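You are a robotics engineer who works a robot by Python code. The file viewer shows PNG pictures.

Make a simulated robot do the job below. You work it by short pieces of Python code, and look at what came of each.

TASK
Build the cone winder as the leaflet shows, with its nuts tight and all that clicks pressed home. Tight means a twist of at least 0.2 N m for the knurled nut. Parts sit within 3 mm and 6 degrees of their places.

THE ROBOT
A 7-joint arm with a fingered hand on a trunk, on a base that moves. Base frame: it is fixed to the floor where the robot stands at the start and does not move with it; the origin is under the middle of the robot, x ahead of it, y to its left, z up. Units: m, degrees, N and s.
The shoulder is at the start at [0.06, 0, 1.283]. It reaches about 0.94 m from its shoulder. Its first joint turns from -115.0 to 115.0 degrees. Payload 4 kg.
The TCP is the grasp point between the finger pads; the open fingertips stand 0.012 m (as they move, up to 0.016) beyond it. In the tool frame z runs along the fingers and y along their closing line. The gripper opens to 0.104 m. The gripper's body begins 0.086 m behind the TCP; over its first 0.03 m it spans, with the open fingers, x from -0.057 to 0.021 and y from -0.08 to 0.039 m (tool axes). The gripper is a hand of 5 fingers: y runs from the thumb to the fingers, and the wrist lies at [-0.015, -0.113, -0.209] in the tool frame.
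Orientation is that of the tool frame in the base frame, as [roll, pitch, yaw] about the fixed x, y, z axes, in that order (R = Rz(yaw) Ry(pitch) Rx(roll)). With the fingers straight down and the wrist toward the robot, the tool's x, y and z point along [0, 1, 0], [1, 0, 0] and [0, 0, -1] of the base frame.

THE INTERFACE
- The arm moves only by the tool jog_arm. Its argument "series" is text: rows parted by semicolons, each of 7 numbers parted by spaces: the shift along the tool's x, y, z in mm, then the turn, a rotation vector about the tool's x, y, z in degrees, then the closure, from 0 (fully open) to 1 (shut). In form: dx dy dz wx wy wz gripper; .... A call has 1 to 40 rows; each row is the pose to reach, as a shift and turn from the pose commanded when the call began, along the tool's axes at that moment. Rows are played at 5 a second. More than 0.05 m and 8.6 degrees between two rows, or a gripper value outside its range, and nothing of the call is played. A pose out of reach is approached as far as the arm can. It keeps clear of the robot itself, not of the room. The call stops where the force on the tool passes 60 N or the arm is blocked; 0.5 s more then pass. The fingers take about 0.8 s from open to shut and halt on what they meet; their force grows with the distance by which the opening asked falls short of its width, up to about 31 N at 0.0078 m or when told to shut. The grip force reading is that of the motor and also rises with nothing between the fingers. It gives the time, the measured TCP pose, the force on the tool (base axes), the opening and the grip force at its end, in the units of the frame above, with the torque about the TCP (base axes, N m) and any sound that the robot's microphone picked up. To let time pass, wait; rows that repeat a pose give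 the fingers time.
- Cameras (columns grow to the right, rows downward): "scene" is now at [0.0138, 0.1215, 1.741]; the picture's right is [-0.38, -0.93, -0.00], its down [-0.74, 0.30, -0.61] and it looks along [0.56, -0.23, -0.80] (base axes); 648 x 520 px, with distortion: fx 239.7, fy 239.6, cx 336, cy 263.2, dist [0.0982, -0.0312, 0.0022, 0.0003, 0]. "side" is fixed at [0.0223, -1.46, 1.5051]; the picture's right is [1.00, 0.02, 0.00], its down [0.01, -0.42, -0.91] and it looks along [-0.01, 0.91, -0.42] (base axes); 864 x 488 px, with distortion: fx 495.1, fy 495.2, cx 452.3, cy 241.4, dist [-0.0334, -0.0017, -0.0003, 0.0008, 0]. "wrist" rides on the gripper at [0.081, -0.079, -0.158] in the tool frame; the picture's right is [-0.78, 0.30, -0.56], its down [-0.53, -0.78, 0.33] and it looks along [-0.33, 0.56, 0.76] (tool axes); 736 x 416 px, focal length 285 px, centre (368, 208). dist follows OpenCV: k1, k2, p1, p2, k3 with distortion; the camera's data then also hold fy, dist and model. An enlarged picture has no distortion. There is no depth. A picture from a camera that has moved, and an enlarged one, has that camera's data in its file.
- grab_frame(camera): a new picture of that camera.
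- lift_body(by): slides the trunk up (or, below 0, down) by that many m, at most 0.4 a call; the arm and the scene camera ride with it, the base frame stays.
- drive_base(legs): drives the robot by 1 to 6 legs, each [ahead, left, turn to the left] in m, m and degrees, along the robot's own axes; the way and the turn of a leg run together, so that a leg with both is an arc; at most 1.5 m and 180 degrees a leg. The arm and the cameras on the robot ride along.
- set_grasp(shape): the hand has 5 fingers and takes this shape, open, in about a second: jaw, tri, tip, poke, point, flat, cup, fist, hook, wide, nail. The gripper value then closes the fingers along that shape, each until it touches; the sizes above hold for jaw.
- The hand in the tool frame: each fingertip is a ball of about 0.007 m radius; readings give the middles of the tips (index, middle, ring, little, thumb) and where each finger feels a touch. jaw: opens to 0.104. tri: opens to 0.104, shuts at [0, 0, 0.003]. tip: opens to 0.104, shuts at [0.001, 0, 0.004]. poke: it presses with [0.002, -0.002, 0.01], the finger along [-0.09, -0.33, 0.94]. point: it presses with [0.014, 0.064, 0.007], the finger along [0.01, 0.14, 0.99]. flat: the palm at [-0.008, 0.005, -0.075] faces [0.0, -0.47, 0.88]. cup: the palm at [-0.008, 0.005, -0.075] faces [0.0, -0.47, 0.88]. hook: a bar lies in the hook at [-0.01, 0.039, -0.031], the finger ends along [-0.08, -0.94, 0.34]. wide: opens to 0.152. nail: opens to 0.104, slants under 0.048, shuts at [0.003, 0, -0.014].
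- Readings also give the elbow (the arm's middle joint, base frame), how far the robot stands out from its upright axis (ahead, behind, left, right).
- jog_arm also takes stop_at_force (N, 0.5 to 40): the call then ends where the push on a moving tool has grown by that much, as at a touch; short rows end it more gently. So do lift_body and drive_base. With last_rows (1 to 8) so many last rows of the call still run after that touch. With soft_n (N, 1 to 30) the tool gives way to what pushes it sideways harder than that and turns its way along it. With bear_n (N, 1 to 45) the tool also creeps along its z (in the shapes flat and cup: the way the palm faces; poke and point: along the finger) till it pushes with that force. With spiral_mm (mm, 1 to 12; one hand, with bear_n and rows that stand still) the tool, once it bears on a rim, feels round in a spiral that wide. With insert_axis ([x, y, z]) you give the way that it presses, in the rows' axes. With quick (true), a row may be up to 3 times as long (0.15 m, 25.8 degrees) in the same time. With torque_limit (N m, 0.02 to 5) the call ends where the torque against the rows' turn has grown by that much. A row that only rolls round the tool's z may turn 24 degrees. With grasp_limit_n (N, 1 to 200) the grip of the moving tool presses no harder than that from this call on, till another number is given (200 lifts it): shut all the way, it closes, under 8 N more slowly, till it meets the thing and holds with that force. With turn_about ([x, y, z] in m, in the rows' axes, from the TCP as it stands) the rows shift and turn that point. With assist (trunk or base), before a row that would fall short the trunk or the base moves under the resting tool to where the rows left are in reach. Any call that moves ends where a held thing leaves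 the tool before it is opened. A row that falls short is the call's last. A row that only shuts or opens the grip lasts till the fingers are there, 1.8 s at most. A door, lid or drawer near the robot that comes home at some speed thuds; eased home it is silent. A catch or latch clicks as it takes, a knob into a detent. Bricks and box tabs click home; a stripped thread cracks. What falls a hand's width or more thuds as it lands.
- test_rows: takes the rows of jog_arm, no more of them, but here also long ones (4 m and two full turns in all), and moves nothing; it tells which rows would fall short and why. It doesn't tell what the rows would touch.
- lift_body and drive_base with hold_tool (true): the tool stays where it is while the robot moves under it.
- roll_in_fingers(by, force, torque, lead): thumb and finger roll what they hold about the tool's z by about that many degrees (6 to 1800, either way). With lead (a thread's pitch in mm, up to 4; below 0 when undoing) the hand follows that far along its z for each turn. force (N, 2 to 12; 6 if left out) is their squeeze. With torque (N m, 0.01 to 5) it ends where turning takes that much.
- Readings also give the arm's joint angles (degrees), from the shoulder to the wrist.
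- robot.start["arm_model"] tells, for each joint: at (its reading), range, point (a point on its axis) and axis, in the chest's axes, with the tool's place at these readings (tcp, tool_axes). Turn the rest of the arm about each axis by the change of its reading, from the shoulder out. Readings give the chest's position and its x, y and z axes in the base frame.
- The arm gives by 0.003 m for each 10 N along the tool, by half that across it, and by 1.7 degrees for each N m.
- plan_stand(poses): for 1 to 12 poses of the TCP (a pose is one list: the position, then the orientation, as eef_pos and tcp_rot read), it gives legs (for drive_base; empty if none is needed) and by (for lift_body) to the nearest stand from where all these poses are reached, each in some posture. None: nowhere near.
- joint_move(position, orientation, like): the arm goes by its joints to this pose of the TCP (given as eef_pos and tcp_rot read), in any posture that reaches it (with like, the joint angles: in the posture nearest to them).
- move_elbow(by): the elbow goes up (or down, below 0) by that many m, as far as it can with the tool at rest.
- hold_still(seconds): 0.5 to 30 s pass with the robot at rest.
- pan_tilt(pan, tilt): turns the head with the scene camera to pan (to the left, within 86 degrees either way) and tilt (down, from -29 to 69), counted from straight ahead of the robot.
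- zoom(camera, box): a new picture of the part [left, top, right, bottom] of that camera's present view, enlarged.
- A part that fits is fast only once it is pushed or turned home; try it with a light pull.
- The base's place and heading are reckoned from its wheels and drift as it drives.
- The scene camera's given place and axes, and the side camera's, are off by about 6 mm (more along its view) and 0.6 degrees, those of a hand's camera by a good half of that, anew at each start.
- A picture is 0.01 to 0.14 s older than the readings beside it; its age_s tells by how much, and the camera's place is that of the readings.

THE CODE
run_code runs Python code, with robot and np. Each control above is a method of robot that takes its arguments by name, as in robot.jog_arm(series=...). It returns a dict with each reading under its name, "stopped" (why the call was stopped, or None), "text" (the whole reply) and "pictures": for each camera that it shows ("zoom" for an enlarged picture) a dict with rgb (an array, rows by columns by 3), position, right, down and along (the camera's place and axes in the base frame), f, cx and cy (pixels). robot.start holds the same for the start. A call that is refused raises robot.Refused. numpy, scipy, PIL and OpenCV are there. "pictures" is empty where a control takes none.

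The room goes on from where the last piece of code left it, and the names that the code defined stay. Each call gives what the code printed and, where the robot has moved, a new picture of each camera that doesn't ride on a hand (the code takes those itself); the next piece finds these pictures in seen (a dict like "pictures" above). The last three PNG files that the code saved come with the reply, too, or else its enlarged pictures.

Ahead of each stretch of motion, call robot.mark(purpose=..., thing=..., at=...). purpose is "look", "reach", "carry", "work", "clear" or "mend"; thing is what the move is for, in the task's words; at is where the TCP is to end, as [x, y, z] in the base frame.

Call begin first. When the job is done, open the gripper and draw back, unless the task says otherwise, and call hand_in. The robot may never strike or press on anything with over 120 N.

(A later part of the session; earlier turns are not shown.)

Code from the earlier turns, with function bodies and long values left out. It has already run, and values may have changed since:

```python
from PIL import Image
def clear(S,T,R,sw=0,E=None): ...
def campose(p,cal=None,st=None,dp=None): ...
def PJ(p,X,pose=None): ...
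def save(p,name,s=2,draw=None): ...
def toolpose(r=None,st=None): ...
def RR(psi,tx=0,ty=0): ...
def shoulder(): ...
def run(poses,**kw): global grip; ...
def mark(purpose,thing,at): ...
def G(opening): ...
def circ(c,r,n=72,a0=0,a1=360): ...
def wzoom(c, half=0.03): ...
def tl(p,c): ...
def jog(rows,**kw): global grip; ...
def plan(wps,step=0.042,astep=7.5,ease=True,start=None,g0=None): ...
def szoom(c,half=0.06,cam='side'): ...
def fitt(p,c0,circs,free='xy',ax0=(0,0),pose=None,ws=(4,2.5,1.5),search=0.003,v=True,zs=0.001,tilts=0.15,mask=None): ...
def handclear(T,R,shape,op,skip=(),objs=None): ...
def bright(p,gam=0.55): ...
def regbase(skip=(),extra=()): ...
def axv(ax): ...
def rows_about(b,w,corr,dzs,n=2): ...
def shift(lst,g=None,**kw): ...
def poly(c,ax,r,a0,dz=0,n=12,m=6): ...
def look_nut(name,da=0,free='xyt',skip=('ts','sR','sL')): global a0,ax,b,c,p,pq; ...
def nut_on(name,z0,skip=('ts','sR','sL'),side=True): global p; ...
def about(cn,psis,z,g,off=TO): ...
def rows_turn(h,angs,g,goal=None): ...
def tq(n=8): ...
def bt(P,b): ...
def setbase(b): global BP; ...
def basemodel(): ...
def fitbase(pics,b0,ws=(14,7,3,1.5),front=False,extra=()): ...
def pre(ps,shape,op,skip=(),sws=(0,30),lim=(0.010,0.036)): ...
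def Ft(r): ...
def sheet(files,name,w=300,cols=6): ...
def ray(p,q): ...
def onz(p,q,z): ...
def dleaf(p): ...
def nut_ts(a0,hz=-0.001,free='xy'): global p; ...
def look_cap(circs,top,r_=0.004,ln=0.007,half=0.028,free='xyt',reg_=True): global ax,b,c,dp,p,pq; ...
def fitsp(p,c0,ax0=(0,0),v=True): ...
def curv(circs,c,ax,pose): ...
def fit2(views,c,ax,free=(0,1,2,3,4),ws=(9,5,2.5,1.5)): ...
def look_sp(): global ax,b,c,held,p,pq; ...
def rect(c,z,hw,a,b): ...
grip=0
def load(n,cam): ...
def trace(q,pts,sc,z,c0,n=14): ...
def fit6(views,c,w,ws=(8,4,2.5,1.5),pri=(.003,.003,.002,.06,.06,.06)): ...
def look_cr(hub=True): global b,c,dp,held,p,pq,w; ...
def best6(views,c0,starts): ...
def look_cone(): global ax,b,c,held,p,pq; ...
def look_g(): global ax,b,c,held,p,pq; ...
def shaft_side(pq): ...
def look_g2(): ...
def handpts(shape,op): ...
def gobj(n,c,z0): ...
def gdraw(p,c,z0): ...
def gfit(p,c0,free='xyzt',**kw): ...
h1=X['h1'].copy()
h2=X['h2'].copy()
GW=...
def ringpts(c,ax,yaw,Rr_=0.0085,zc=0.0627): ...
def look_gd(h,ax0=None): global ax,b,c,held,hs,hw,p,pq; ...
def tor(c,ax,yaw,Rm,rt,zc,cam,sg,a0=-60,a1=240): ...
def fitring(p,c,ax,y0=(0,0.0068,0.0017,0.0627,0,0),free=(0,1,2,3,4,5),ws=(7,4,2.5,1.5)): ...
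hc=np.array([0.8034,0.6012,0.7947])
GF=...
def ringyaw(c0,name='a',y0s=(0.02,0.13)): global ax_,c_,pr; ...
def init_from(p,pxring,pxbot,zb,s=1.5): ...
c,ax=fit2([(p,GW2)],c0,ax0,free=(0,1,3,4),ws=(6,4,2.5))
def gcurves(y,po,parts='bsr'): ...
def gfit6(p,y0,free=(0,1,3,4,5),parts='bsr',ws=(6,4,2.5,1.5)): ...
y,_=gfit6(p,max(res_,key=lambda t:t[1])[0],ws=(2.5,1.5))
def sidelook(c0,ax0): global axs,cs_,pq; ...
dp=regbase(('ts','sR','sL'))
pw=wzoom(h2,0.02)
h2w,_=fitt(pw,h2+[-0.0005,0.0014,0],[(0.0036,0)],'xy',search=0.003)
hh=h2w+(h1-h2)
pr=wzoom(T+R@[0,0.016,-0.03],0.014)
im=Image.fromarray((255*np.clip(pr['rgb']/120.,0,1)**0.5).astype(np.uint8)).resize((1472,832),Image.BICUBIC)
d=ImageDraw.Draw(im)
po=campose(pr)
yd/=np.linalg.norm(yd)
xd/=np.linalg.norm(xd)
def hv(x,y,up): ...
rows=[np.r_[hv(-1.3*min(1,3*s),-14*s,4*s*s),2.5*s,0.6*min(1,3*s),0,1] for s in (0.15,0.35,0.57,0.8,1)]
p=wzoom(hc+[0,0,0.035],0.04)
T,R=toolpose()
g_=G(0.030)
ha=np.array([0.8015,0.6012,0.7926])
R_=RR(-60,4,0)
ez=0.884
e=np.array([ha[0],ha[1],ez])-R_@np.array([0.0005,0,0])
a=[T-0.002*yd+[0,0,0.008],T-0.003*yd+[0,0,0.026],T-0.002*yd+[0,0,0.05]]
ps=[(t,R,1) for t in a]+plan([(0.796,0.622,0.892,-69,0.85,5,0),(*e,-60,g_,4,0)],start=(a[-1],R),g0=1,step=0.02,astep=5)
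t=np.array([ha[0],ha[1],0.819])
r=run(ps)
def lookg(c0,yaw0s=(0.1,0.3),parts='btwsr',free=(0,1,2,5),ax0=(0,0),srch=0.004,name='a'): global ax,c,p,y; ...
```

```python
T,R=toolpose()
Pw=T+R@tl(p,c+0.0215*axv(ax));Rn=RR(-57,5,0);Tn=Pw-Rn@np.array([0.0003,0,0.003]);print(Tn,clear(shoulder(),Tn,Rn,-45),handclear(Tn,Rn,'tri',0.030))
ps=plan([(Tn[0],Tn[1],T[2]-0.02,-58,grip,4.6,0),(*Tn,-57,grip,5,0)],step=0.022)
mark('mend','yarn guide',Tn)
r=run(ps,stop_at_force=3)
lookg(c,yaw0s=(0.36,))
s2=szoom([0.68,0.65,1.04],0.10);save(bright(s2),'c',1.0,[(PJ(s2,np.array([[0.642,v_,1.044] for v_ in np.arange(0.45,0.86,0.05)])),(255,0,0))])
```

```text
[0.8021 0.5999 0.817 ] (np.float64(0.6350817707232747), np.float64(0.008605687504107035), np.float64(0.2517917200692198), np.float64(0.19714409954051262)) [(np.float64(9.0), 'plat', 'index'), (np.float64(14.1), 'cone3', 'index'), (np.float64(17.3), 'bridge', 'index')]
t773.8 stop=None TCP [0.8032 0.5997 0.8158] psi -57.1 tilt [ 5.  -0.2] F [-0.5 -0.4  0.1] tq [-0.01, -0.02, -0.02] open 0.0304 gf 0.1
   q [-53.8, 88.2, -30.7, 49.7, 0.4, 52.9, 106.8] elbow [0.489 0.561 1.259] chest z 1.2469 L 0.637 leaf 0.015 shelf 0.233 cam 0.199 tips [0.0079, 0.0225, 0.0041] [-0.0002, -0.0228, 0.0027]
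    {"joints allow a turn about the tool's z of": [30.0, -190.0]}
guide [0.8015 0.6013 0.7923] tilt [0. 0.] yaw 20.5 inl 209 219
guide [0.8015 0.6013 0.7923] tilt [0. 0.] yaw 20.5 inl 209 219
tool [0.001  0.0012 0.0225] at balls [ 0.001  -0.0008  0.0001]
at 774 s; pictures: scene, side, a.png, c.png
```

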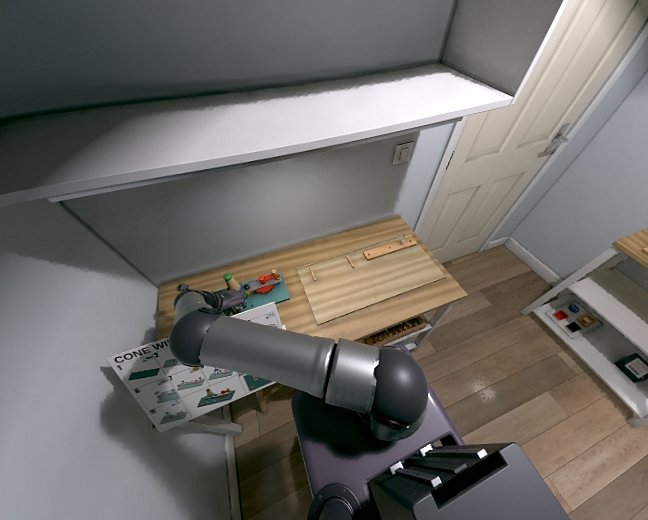

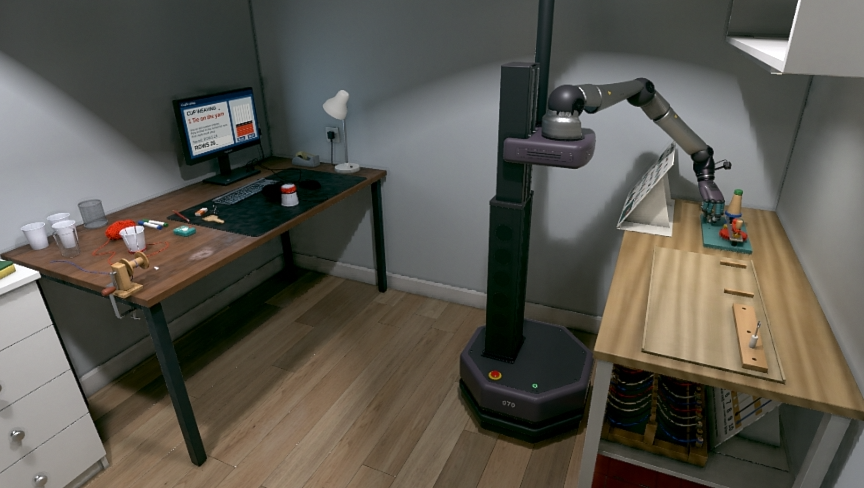

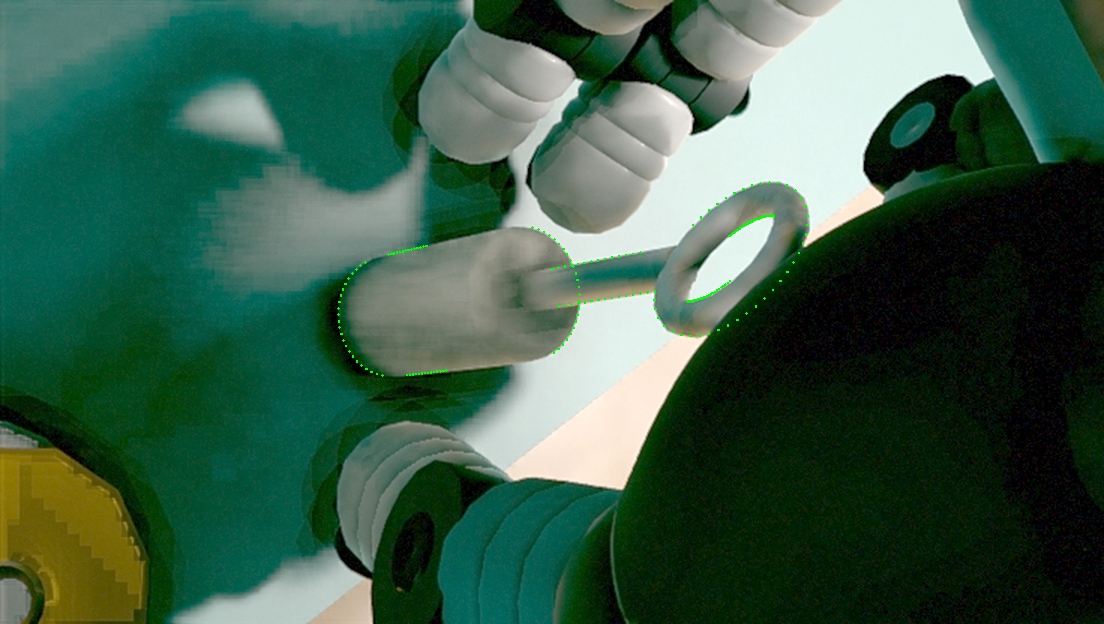

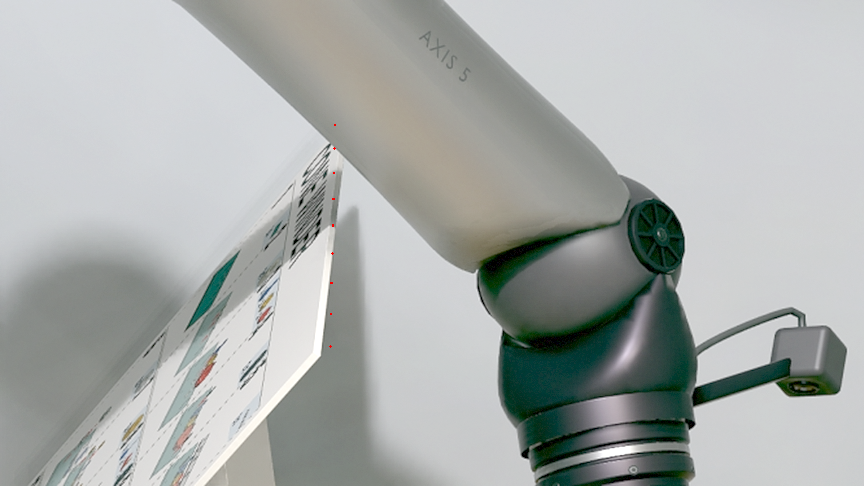

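```python
r=jog([np.r_[0,0,0,0,0,0,1]],grasp_limit_n=7)
print(r['fingertips'])
T,R=toolpose()
mark('mend','yarn guide',T+[0,0,0.003])
r=shift([(0,0,-1),(0,0,-2),(0,0,-3)],stop_at_force=9)
print(r['fingertips'])
lookg(c+[0,0,0.002],yaw0s=(0.36,),parts='btsr',free=(0,1,2,3,4,5),srch=0.002)
sidelook([0.8037,0.600,0.797],[1.,0.])
```

```text
t776.0 stop=None TCP [0.8027 0.6    0.8159] psi -57.0 tilt [ 5.1 -0.2] F [-2.1  1.7  0.4] tq [-0.01, 0.02, 0.0] open 0.0085 gf 4.7
   q [-53.8, 88.1, -30.7, 49.8, 0.4, 52.8, 106.7] elbow [0.489 0.561 1.259] chest z 1.2469 L 0.636 leaf 0.015 shelf 0.233 cam 0.199 tips [0.0069, 0.01, 0.004] [-0.0001, -0.0127, 0.0033]
    {'mean force': [-0.09, 0.17, 0.0], 'touch': [[0.005, 0.0063, 0.0042], [-0.0039, 0.0036, 0.0053], None, None, [0.0002, -0.0077, 0.0018]], "joints allow a turn about the tool's z of": [30.0, -190.0]}
[[0.0069, 0.01, 0.004], [-0.0085, 0.0076, 0.0036], [-0.0251, -0.0072, -0.0614], [-0.0367, -0.0076, -0.068], [-0.0001, -0.0127, 0.0033]]
t777.2 stop=None TCP [0.8007 0.5996 0.8166] psi -57.0 tilt [ 5.1 -0.3] F [-2.5  3.7 -2.4] tq [-0.04, -0.03, 0.02] open 0.0057 gf 6.9
   q [-53.8, 87.8, -30.6, 50.1, 0.5, 52.7, 106.5] elbow [0.488 0.561 1.26 ] chest z 1.2469 L 0.634 leaf 0.015 shelf 0.233 cam 0.197 tips [0.0084, 0.0098, 0.004] [-0.0001, -0.0127, 0.0033]
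    {'touch': [[0.0057, 0.0046, 0.0041], [-0.0041, 0.0037, 0.0045], None, None, [0.0017, -0.0081, 0.0036]], "joints allow a turn about the tool's z of": [30.0, -190.0]}
[[0.0084, 0.0098, 0.004], [-0.009, 0.0057, 0.002], [-0.0245, -0.0042, -0.0649], [-0.0366, -0.0058, -0.0712], [-0.0001, -0.0127, 0.0033]]
guide [0.8021 0.6015 0.7925] tilt [ 0. -0.] yaw 20.7 inl 163 182
guide [0.8021 0.6015 0.7925] tilt [ 0. -0.] yaw 20.7 inl 161 181
tool [0.0012 0.0016 0.024 ] at balls [ 0.0011 -0.0004  0.0016]
fit2 [0.8028 0.6    0.798 ] tilt [1.3 2.1] inl 35 43
at 777 s; pictures: scene, side, a.png, b.png
```

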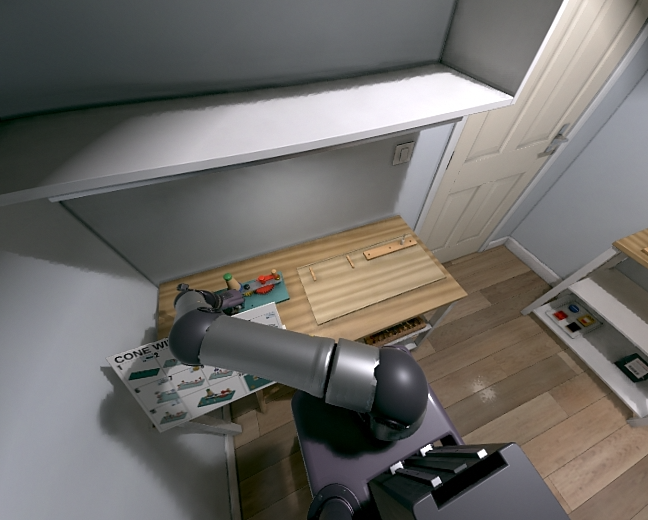

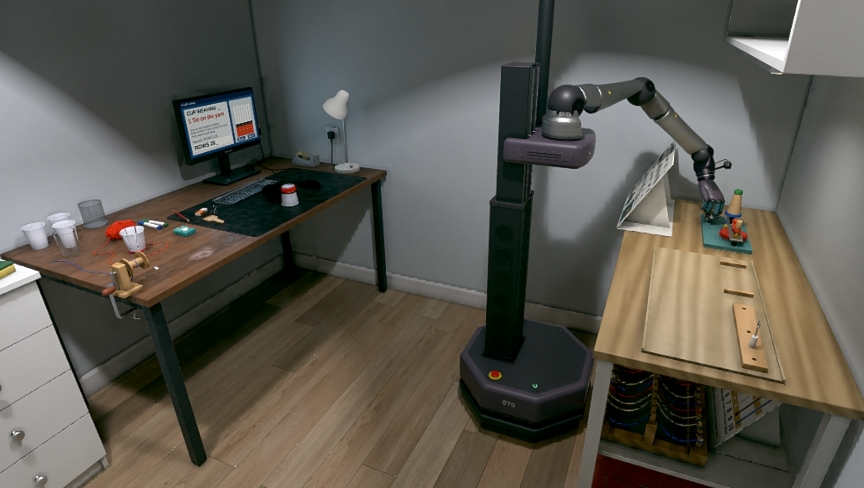

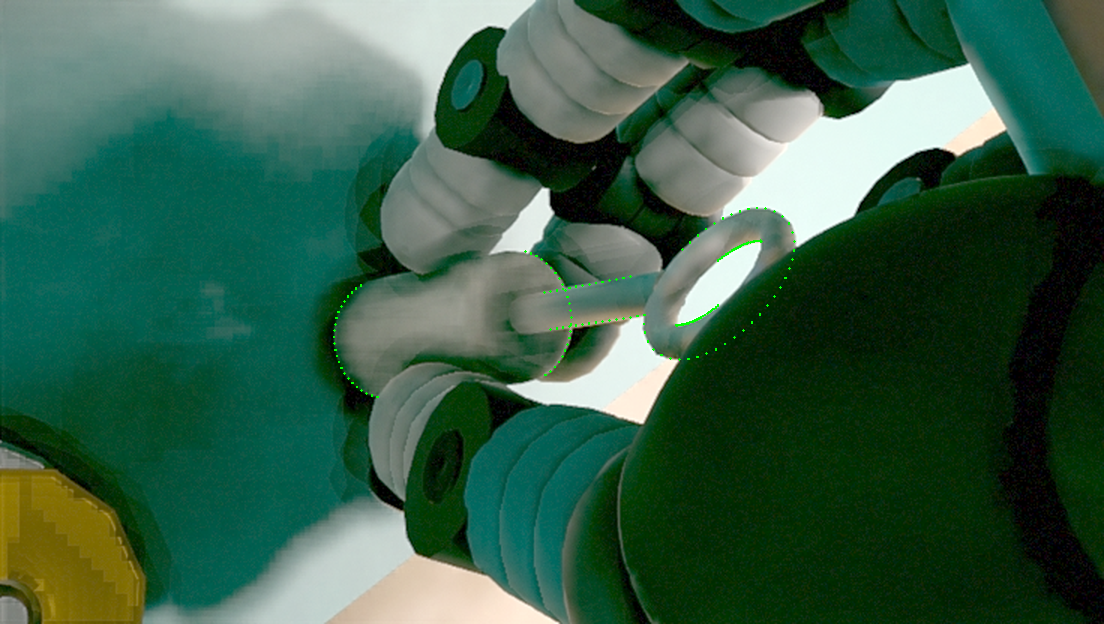

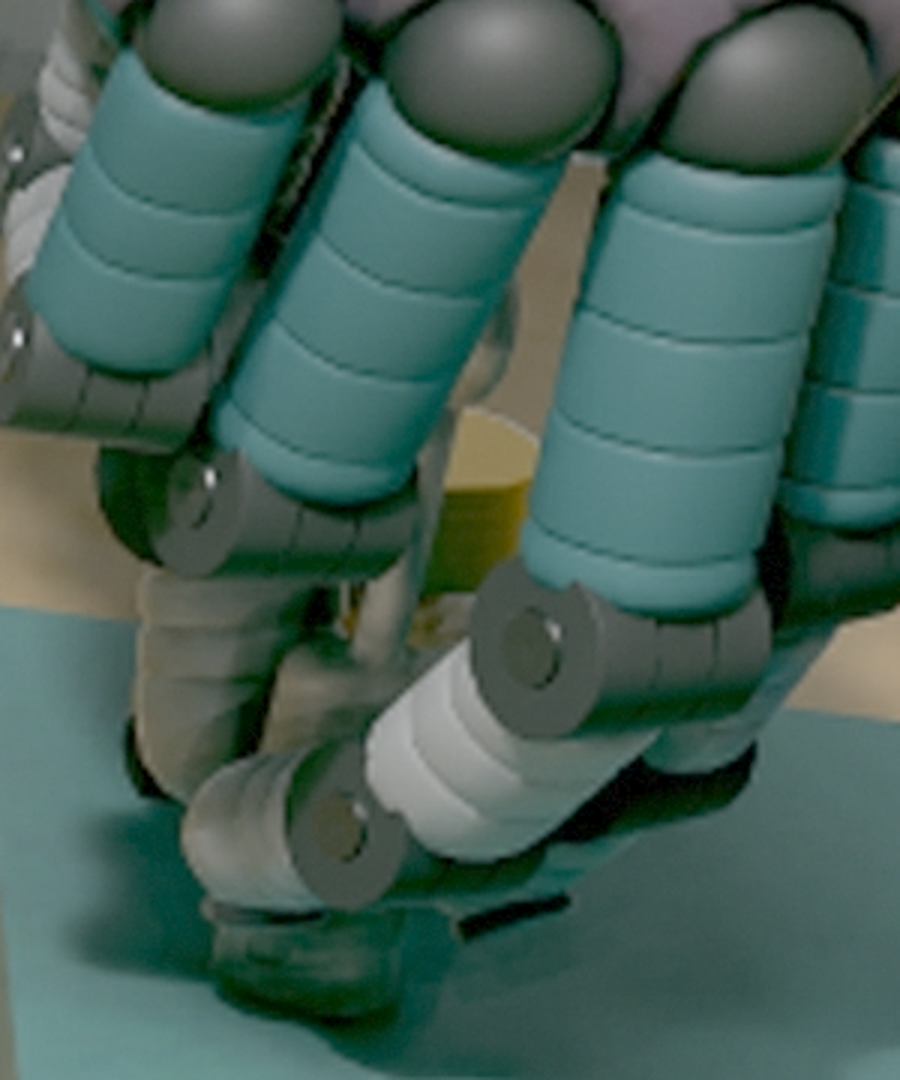

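```python
r=shift([(-0.4,0.7,-0.7),(-0.7,1.1,-1.6),(-0.7,1.1,-2.5)],stop_at_force=9)
print(r['fingertips'])
lookg(c+[0,0,0.002],yaw0s=(0.36,),parts='btsr',free=(0,1,2,3,4,5),srch=0.002)
sidelook([0.8037,0.600,0.797],[1.,0.])
```

```text
t778.1 stop=None TCP [0.8017 0.6008 0.819 ] psi -57.1 tilt [ 5.1 -0.3] F [-1.8  1.8 -6.8] tq [0.0, 0.04, 0.03] open 0.0066 gf 7.1
   q [-54.0, 87.6, -30.7, 50.3, 0.4, 52.9, 106.6] elbow [0.49  0.563 1.259] chest z 1.2471 L 0.635 leaf 0.017 shelf 0.232 cam 0.197 tips [0.0085, 0.0095, 0.0024] [0.0009, -0.0115, 0.0027]
    {'touch': [[0.006, 0.0069, 0.0043], [-0.0036, 0.0023, 0.004], None, None, [0.0016, -0.007, 0.0014]], "joints allow a turn about the tool's z of": [30.0, -190.0]}
[[0.0085, 0.0095, 0.0024], [-0.009, 0.0057, 0.002], [-0.0245, -0.0042, -0.0649], [-0.0366, -0.0058, -0.0712], [0.0009, -0.0115, 0.0027]]
guide [0.8016 0.6021 0.7923] tilt [0.1 0.1] yaw 20.5 inl 156 183
guide [0.8016 0.6021 0.7923] tilt [0.1 0.1] yaw 20.6 inl 156 182
tool [0.0014 0.0023 0.0252] at balls [0.0013 0.0004 0.0028]
fit2 [0.8036 0.6    0.7991] tilt [11.9 -2.3] inl 28 44
at 778 s; pictures: scene, side, a.png, b.png
```

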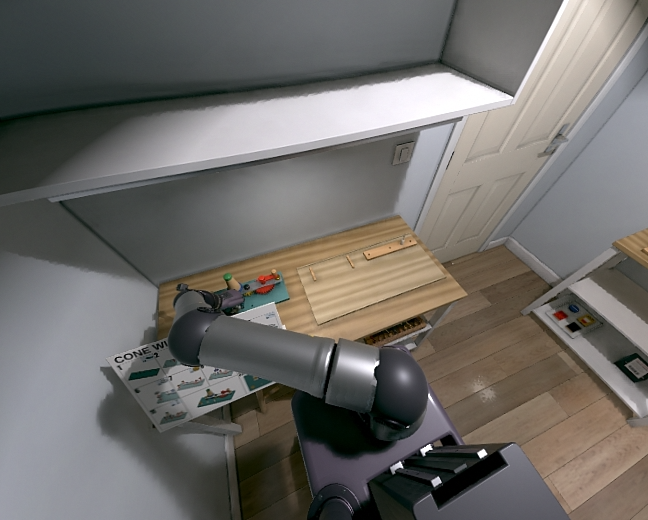

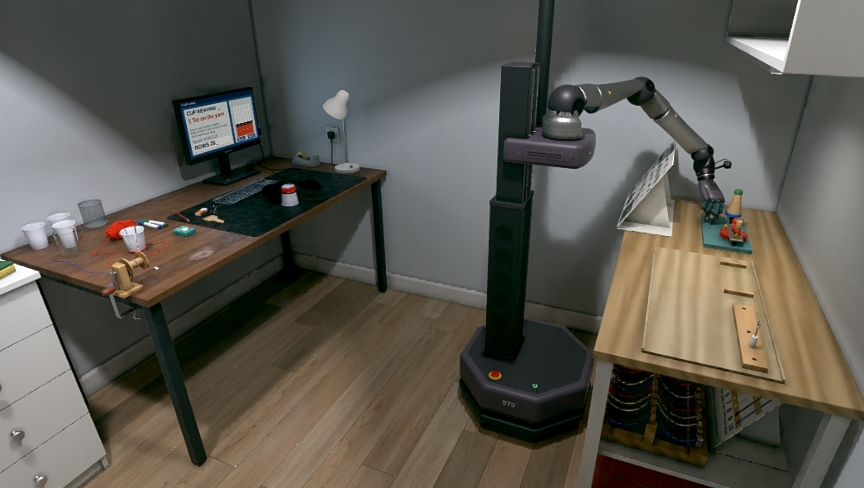

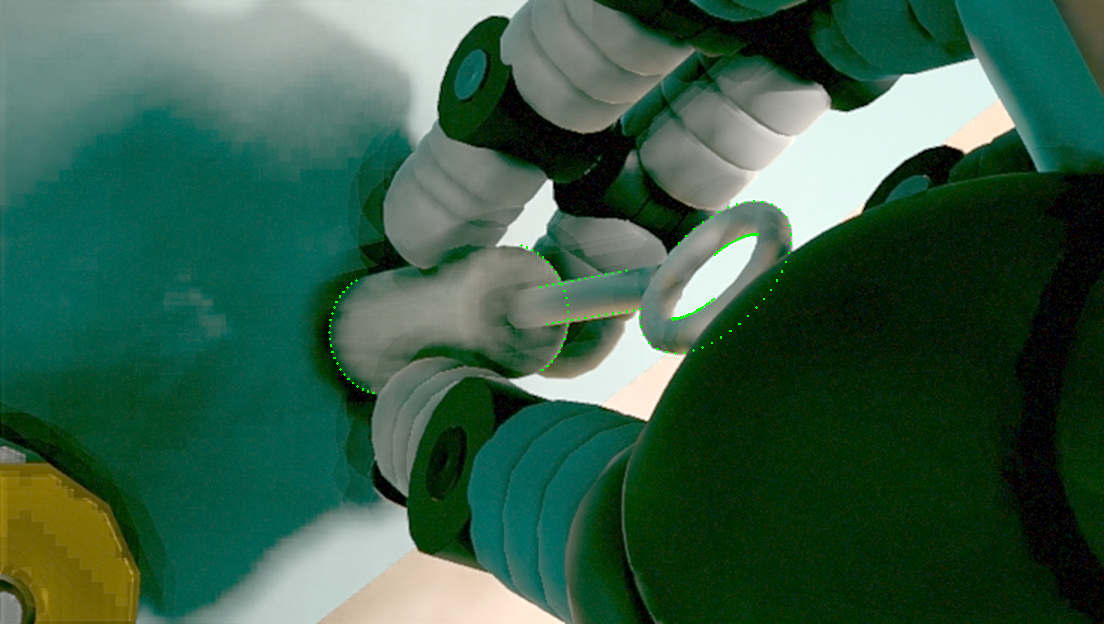

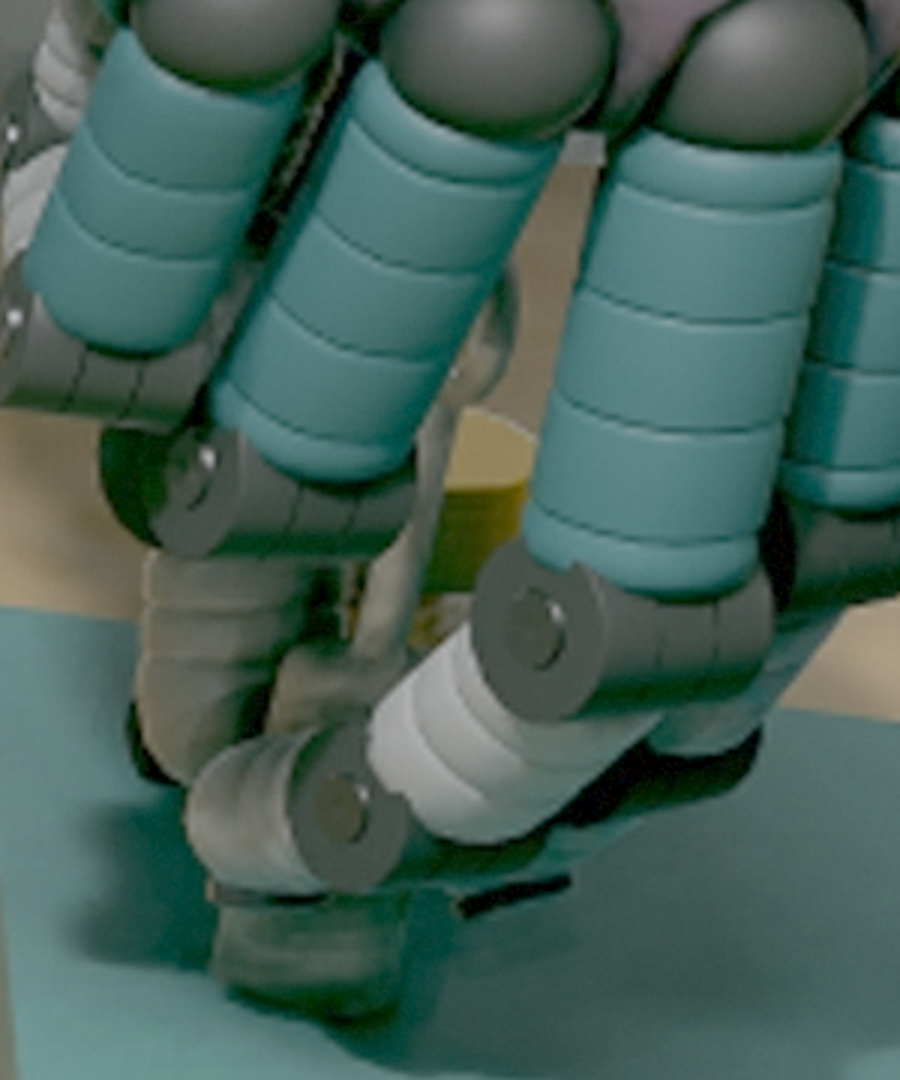

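```python
r=shift([(-0.2,0.3,-0.7),(-0.3,0.4,-1.4)],stop_at_force=9)
print(r['fingertips'])
lookg(c+[0,0,0.002],yaw0s=(0.36,),parts='btsr',free=(0,1,2,3,4,5),srch=0.002)
sidelook([0.8037,0.600,0.797],[1.,0.])
```

```text
t778.9 stop=None TCP [0.8025 0.602  0.8208] psi -57.0 tilt [ 5.  -0.2] F [-3.   0.1 -7.5] tq [-0.06, 0.0, 0.04] open 0.0066 gf 6.6
   q [-54.0, 87.4, -30.7, 50.4, 0.4, 52.9, 106.5] elbow [0.487 0.559 1.263] chest z 1.2471 L 0.636 leaf 0.018 shelf 0.231 cam 0.197 tips [0.0085, 0.0095, 0.0024] [0.0009, -0.0115, 0.0027]
    {'touch': [[0.0063, 0.0058, 0.0033], [-0.0054, 0.0038, 0.004], None, None, [0.0007, -0.0064, 0.0017]], "joints allow a turn about the tool's z of": [30.0, -190.0]}
[[0.0085, 0.0095, 0.0024], [-0.0092, 0.007, 0.0041], [-0.0245, -0.0042, -0.0649], [-0.0366, -0.0058, -0.0712], [0.0009, -0.0115, 0.0027]]
guide [0.801  0.6019 0.7931] tilt [0.1 0. ] yaw 20.7 inl 153 187
guide [0.801  0.6019 0.7931] tilt [0.1 0.1] yaw 20.7 inl 152 187
tool [0.001  0.0028 0.0275] at balls [0.0009 0.0008 0.0051]
fit2 [0.8037 0.6    0.7977] tilt [ 1.5 -1.9] inl 27 40
at 779 s; pictures: scene, side, a.png, b.png
```

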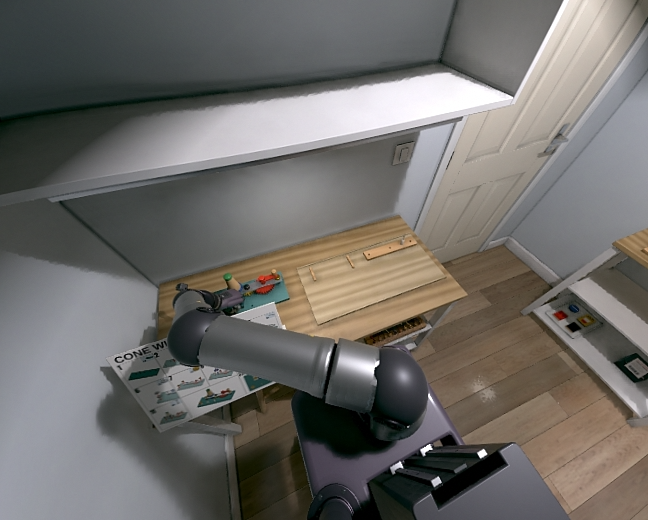

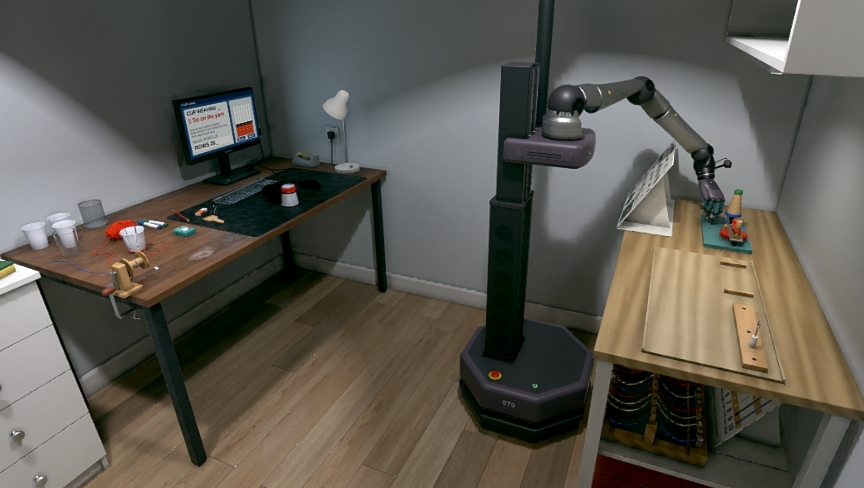

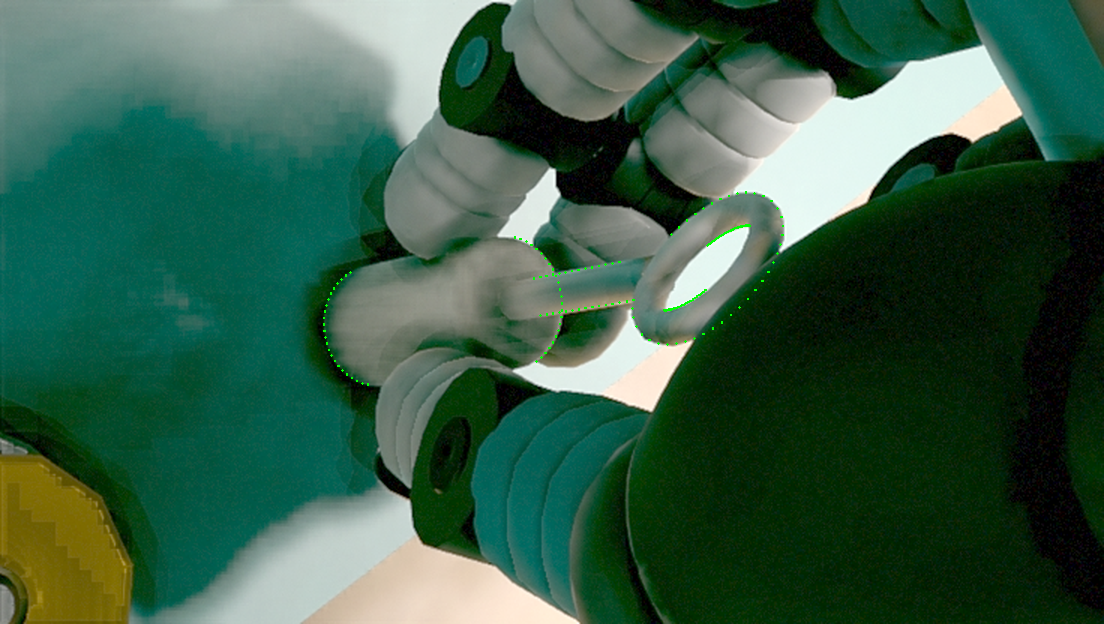

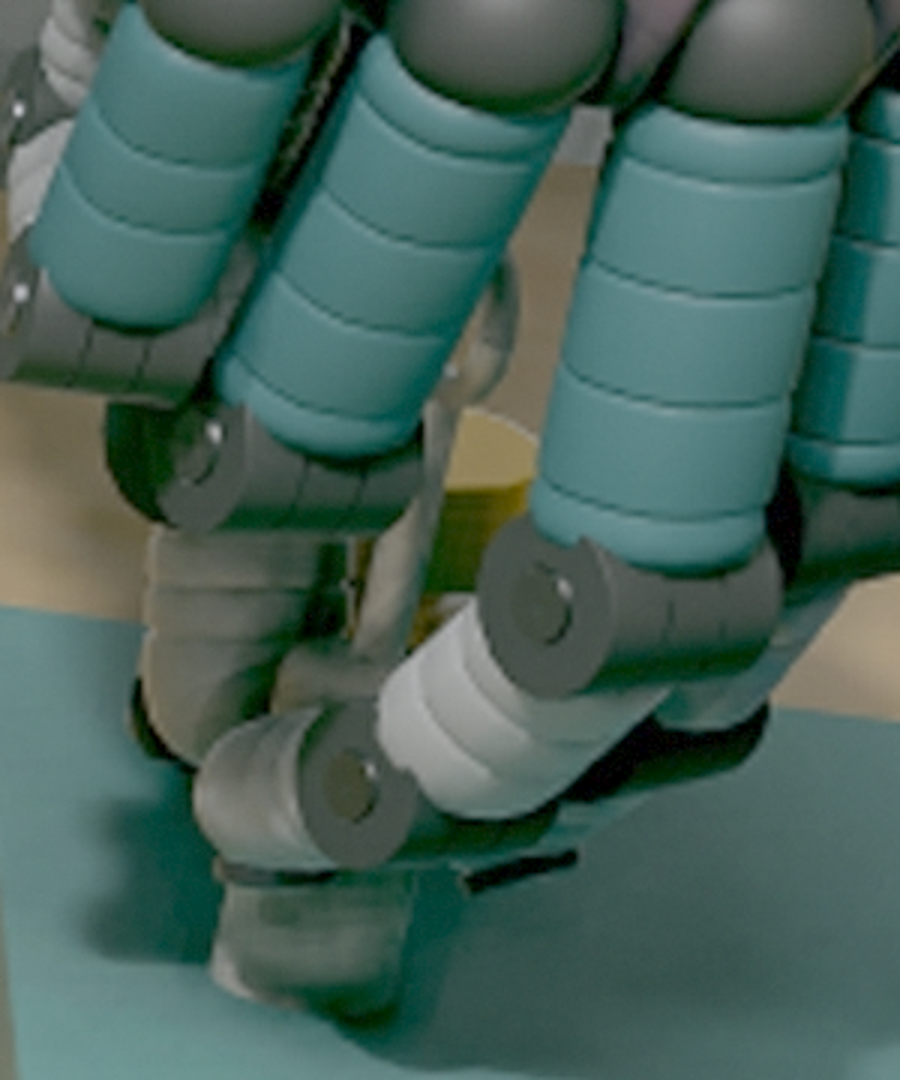

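```python
r=shift([(-0.3,0.1,-0.1),(-0.6,0.1,-0.8),(-0.6,0.1,-1.5)],stop_at_force=9,grasp_limit_n=10)
print(r['fingertips'])
lookg(c+[0,0,0.002 if r.get('heard') else 0],yaw0s=(0.36,),parts='btsr',free=(0,1,2,3,4,5),srch=0.002)
sidelook([0.8037,0.600,0.797],[1.,0.])
```

```text
t780.9 stop=None TCP [0.8009 0.6012 0.8247] psi -57.0 tilt [ 5.  -0.2] F [ 1.8 -0.2  0.6] tq [-0.04, -0.03, 0.02] open 0.0052 gf 7.5
   q [-54.3, 86.9, -30.8, 50.9, 0.4, 52.9, 106.6] elbow [0.49  0.563 1.269] chest z 1.2483 L 0.633 leaf 0.021 shelf 0.226 cam 0.195 tips [0.0091, 0.0095, 0.0045] [0.0018, -0.0115, 0.0029]
    {'touch': [[0.0062, 0.0072, 0.004], [-0.0041, 0.0034, 0.0036], None, None, [0.0024, -0.0057, 0.0026]], "joints allow a turn about the tool's z of": [30.0, -190.0], 'heard': 'pop'}
[[0.0091, 0.0095, 0.0045], [-0.009, 0.0057, 0.0039], [-0.0245, -0.0042, -0.0649], [-0.0366, -0.0058, -0.0712], [0.0018, -0.0115, 0.0029]]
guide [0.8024 0.6022 0.796 ] tilt [1.4 0.8] yaw 17.7 inl 150 185
guide [0.8024 0.6022 0.7959] tilt [1.4 0.8] yaw 17.7 inl 153 184
tool [0.0015 0.0031 0.0272] at balls [0.0014 0.0018 0.0048]
fit2 [0.803  0.6    0.7987] tilt [2.9 3. ] inl 49 54
at 781 s; pictures: scene, side, a.png, b.png
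```

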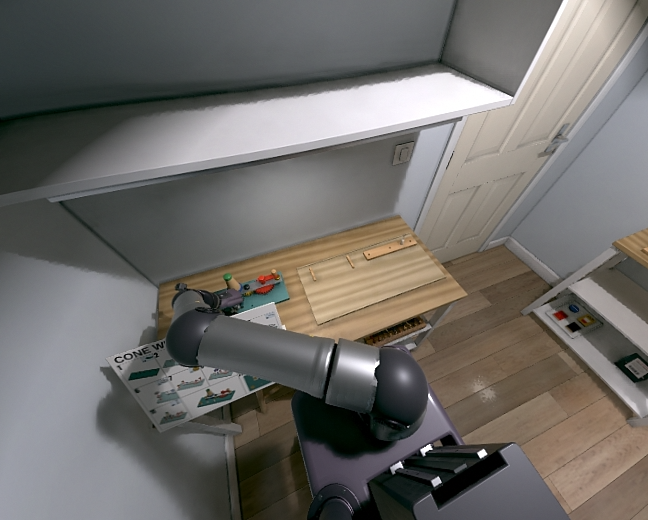

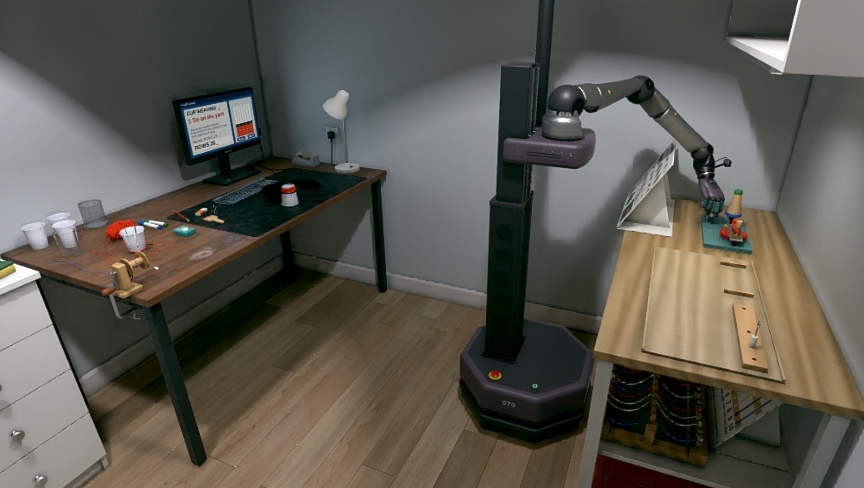

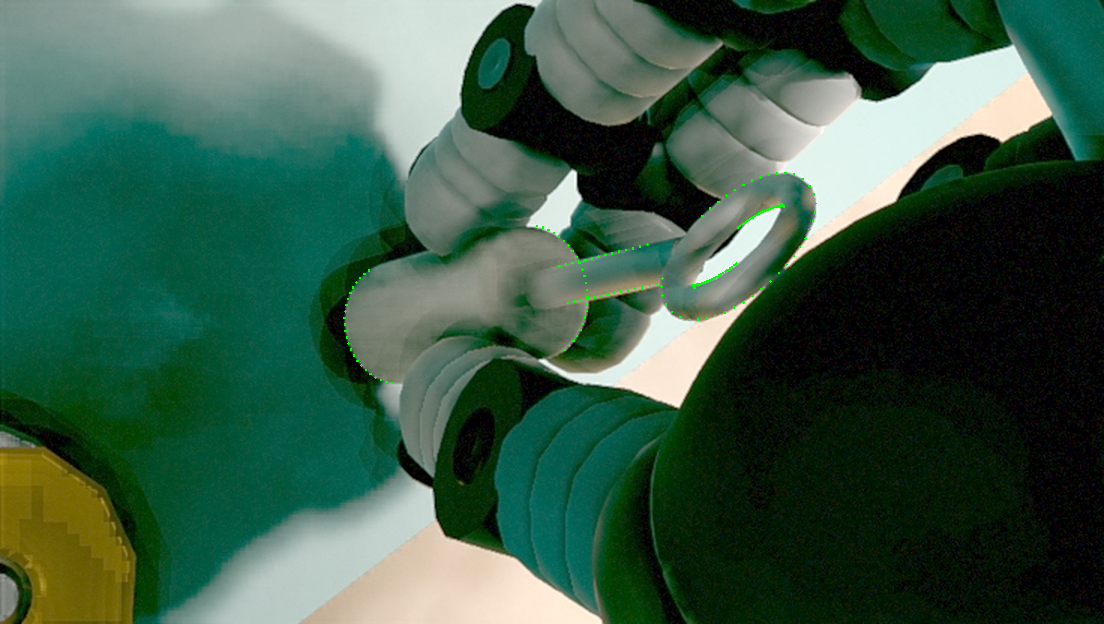

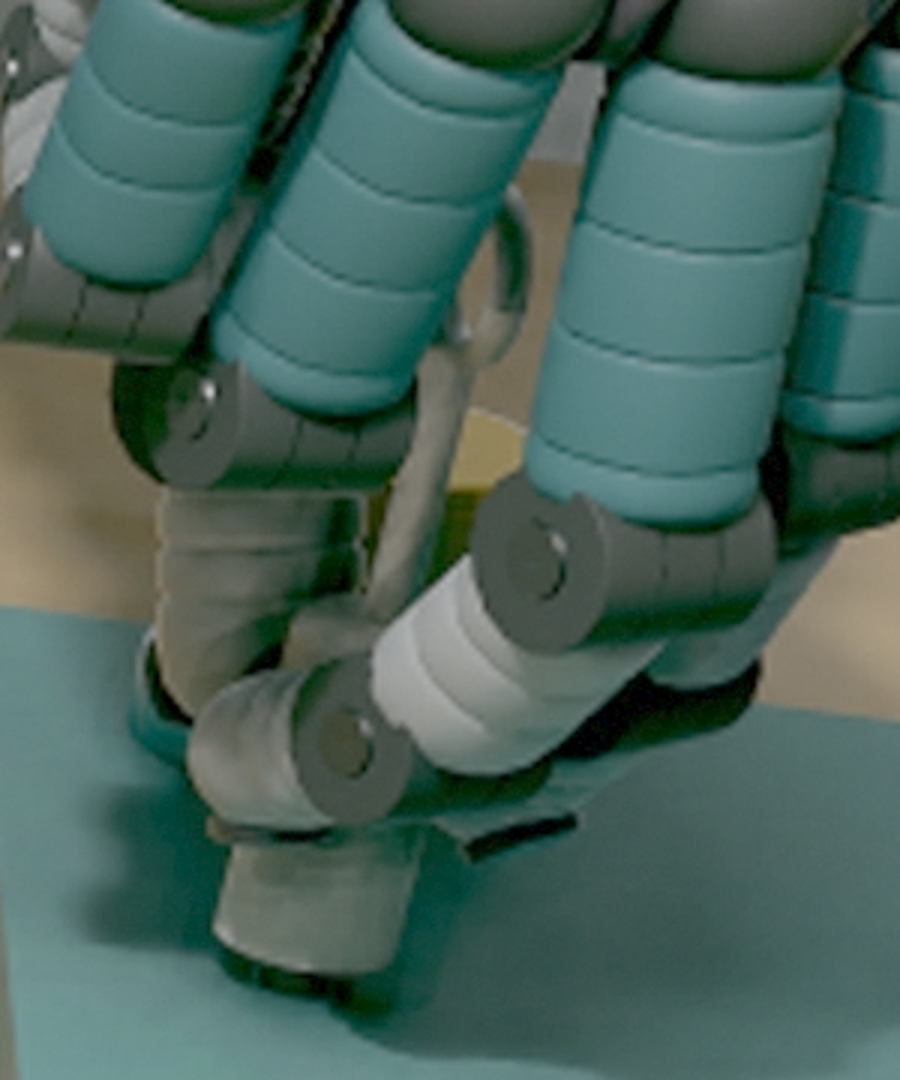

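```python
T,R=toolpose()
mark('mend','yarn guide',T)
rows=rows_about(c,[-1.0,-0.6,-17.4],[0,0],[0.2,0.4,0.6,0.8,1.0],n=5)
r=jog(rows,stop_at_force=6,grasp_limit_n=7.5)
print(r['fingertips'])
lookg(c-[0,0,0.001],yaw0s=(0.0,0.1),parts='btsr',free=(0,1,2,3,4,5),srch=0.003)
sidelook([0.8037,0.600,0.797],[1.,0.])
```

```text
t782.6 stop=None TCP [0.7987 0.6037 0.8237] psi -74.5 tilt [3.9 0.3] F [ 0.9 -1.1  1.1] tq [-0.01, 0.0, 0.02] open 0.0049 gf 5.3
   q [-51.5, 91.9, -31.8, 38.3, 4.3, 68.5, 119.8] elbow [0.502 0.555 1.233] chest z 1.2483 L 0.661 leaf 0.024 shelf 0.237 cam 0.221 tips [0.0091, 0.0095, 0.0045] [-0.0003, -0.0124, 0.003]
    {'touch': [[0.0059, 0.0055, 0.0053], [-0.0047, 0.0038, 0.0042], None, None, [0.0024, -0.0061, 0.0024]], "joints allow a turn about the tool's z of": [20.0, -210.0]}
[[0.0091, 0.0095, 0.0045], [-0.009, 0.0057, 0.0039], [-0.0245, -0.0042, -0.0649], [-0.0373, -0.0053, -0.07], [-0.0003, -0.0124, 0.003]]
guide [0.8019 0.6034 0.7949] tilt [-1.2 -0.2] yaw 0.3 inl 155 181
guide [0.8019 0.6034 0.7949] tilt [-1.2 -0.2] yaw 0.4 inl 156 179
guide [0.8019 0.6034 0.7949] tilt [-1.1 -0.2] yaw 0.4 inl 152 175
tool [0.0014 0.0032 0.0273] at balls [0.0015 0.0012 0.0049]
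fit2 [0.8032 0.6    0.7977] tilt [ 1.4 -1.8] inl 45 51
at 783 s; pictures: scene, side, a.png, b.png
```

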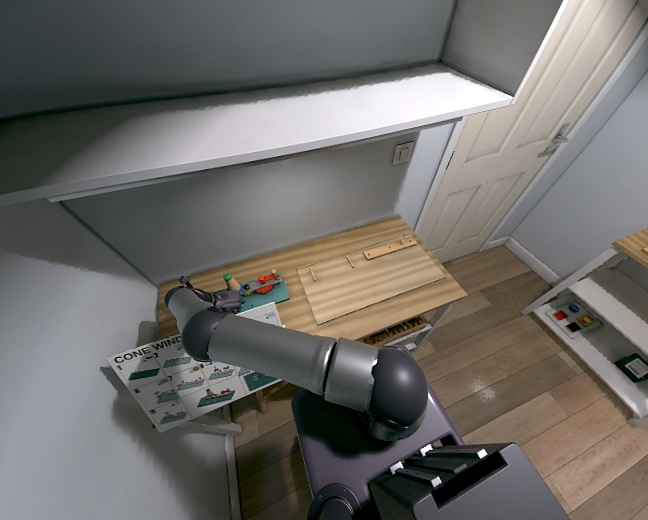

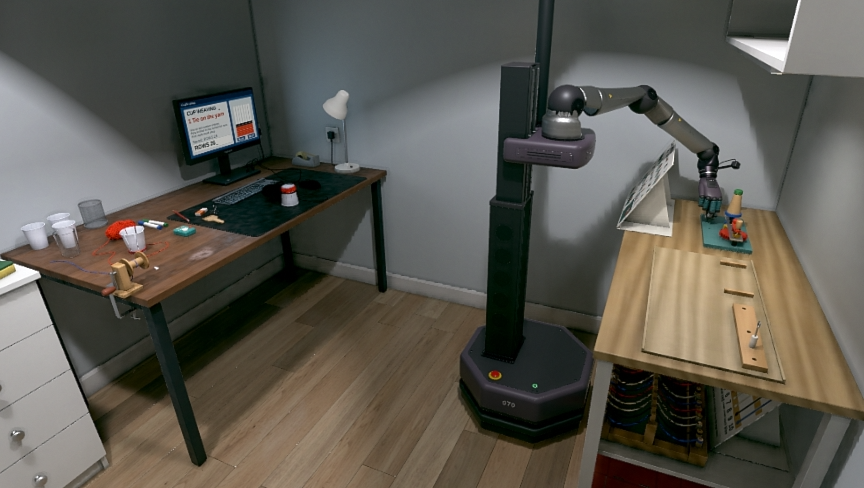

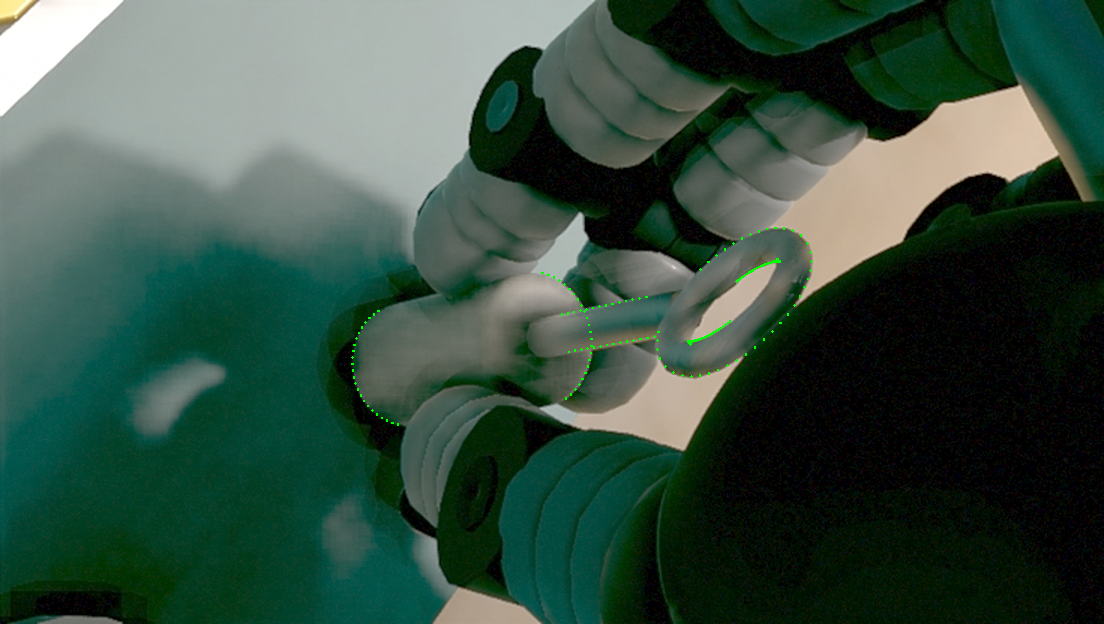

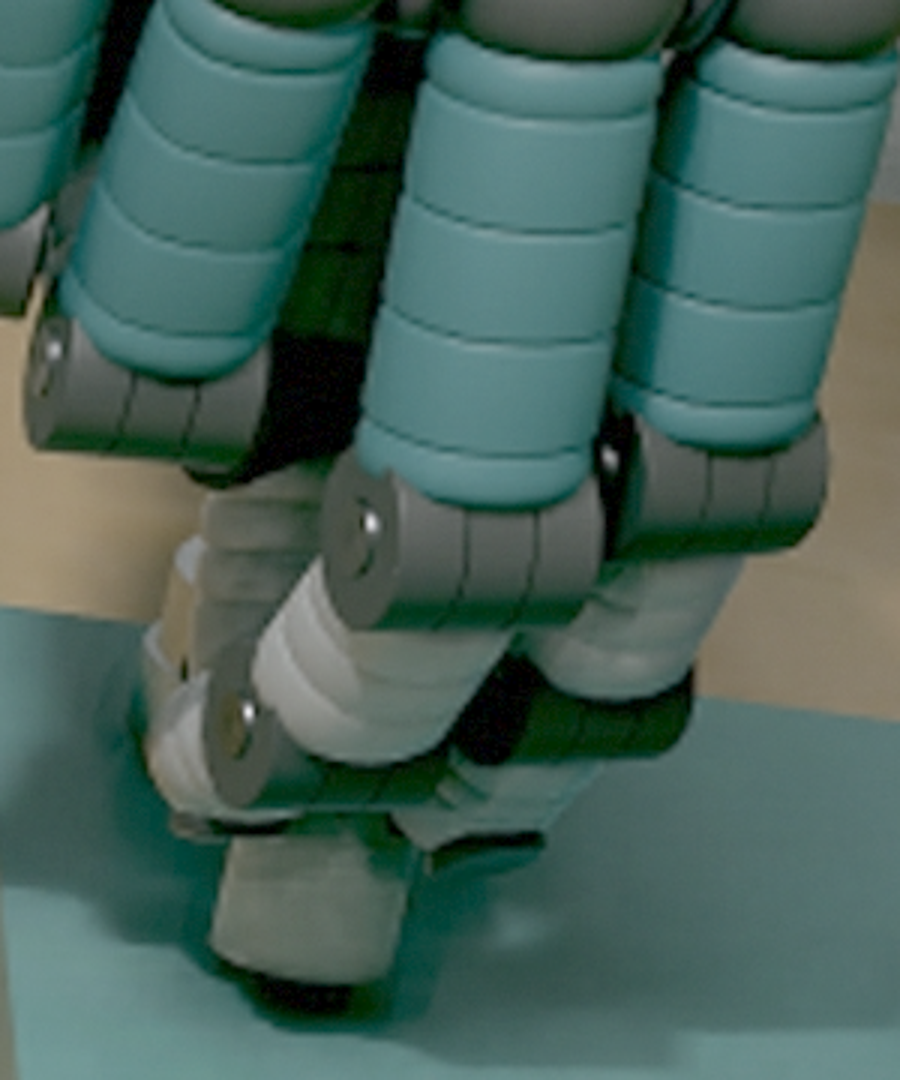

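```python
T,R=toolpose()
mark('work','yarn guide',T+[0.0003,-0.0006,-0.005])
r=shift([(0.3,-0.5,1.3),(0.3,-0.6,2.7),(0.3,-0.6,4),(0.3,-0.6,5.2),(0.3,-0.6,6.2)],stop_at_force=5.5)
print(r['fingertips'])
lookg(c-[0,0,0.0025],yaw0s=(0.0,0.1),parts='btsr',free=(0,1,2,3,4,5),srch=0.003)
sidelook([0.8037,0.600,0.795],[1.,0.])
```

```text
t784.5 stop=stopped in row 5: the force on the tool changed by as much as was asked; the commanded pose now lies on the row's line, as far along as the tool got TCP [0.8003 0.6027 0.8192] psi -74.4 tilt [3.7 0.2] F [ 0.4 -1.2  1.2] tq [-0.07, 0.03, 0.0] open 0.0056 gf 7.3
   q [-51.3, 92.5, -31.8, 37.6, 4.2, 68.7, 119.7] elbow [0.499 0.552 1.232] chest z 1.2483 L 0.664 leaf 0.021 shelf 0.240 cam 0.224 tips [0.0086, 0.0103, 0.0046] [-0.0003, -0.0124, 0.003]
    {'touch': [[0.0059, 0.0056, 0.0049], [-0.0048, 0.0042, 0.0056], None, None, [0.0009, -0.0066, 0.0017]], "joints allow a turn about the tool's z of": [20.0, -210.0], 'stopped in row 5': "the force on the tool changed by as much as was asked; the commanded pose now lies on the row's line, as far along as the tool got"}
[[0.0086, 0.0103, 0.0046], [-0.009, 0.0057, 0.0039], [-0.0245, -0.0042, -0.0649], [-0.037, -0.0061, -0.0718], [-0.0003, -0.0124, 0.003]]
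guide [0.8009 0.6013 0.7933] tilt [-0.1  0. ] yaw 0.3 inl 165 191
guide [0.8009 0.6013 0.7933] tilt [-0.1  0. ] yaw 0.3 inl 166 189
guide [0.8009 0.6013 0.7934] tilt [-0.1  0. ] yaw 0.3 inl 165 190
tool [0.001  0.0029 0.0271] at balls [0.0011 0.0014 0.0047]
fit2 [0.8032 0.6    0.7959] tilt [28.2 -1.4] inl 35 44
at 784 s; pictures: scene, side, a.png, b.png
```

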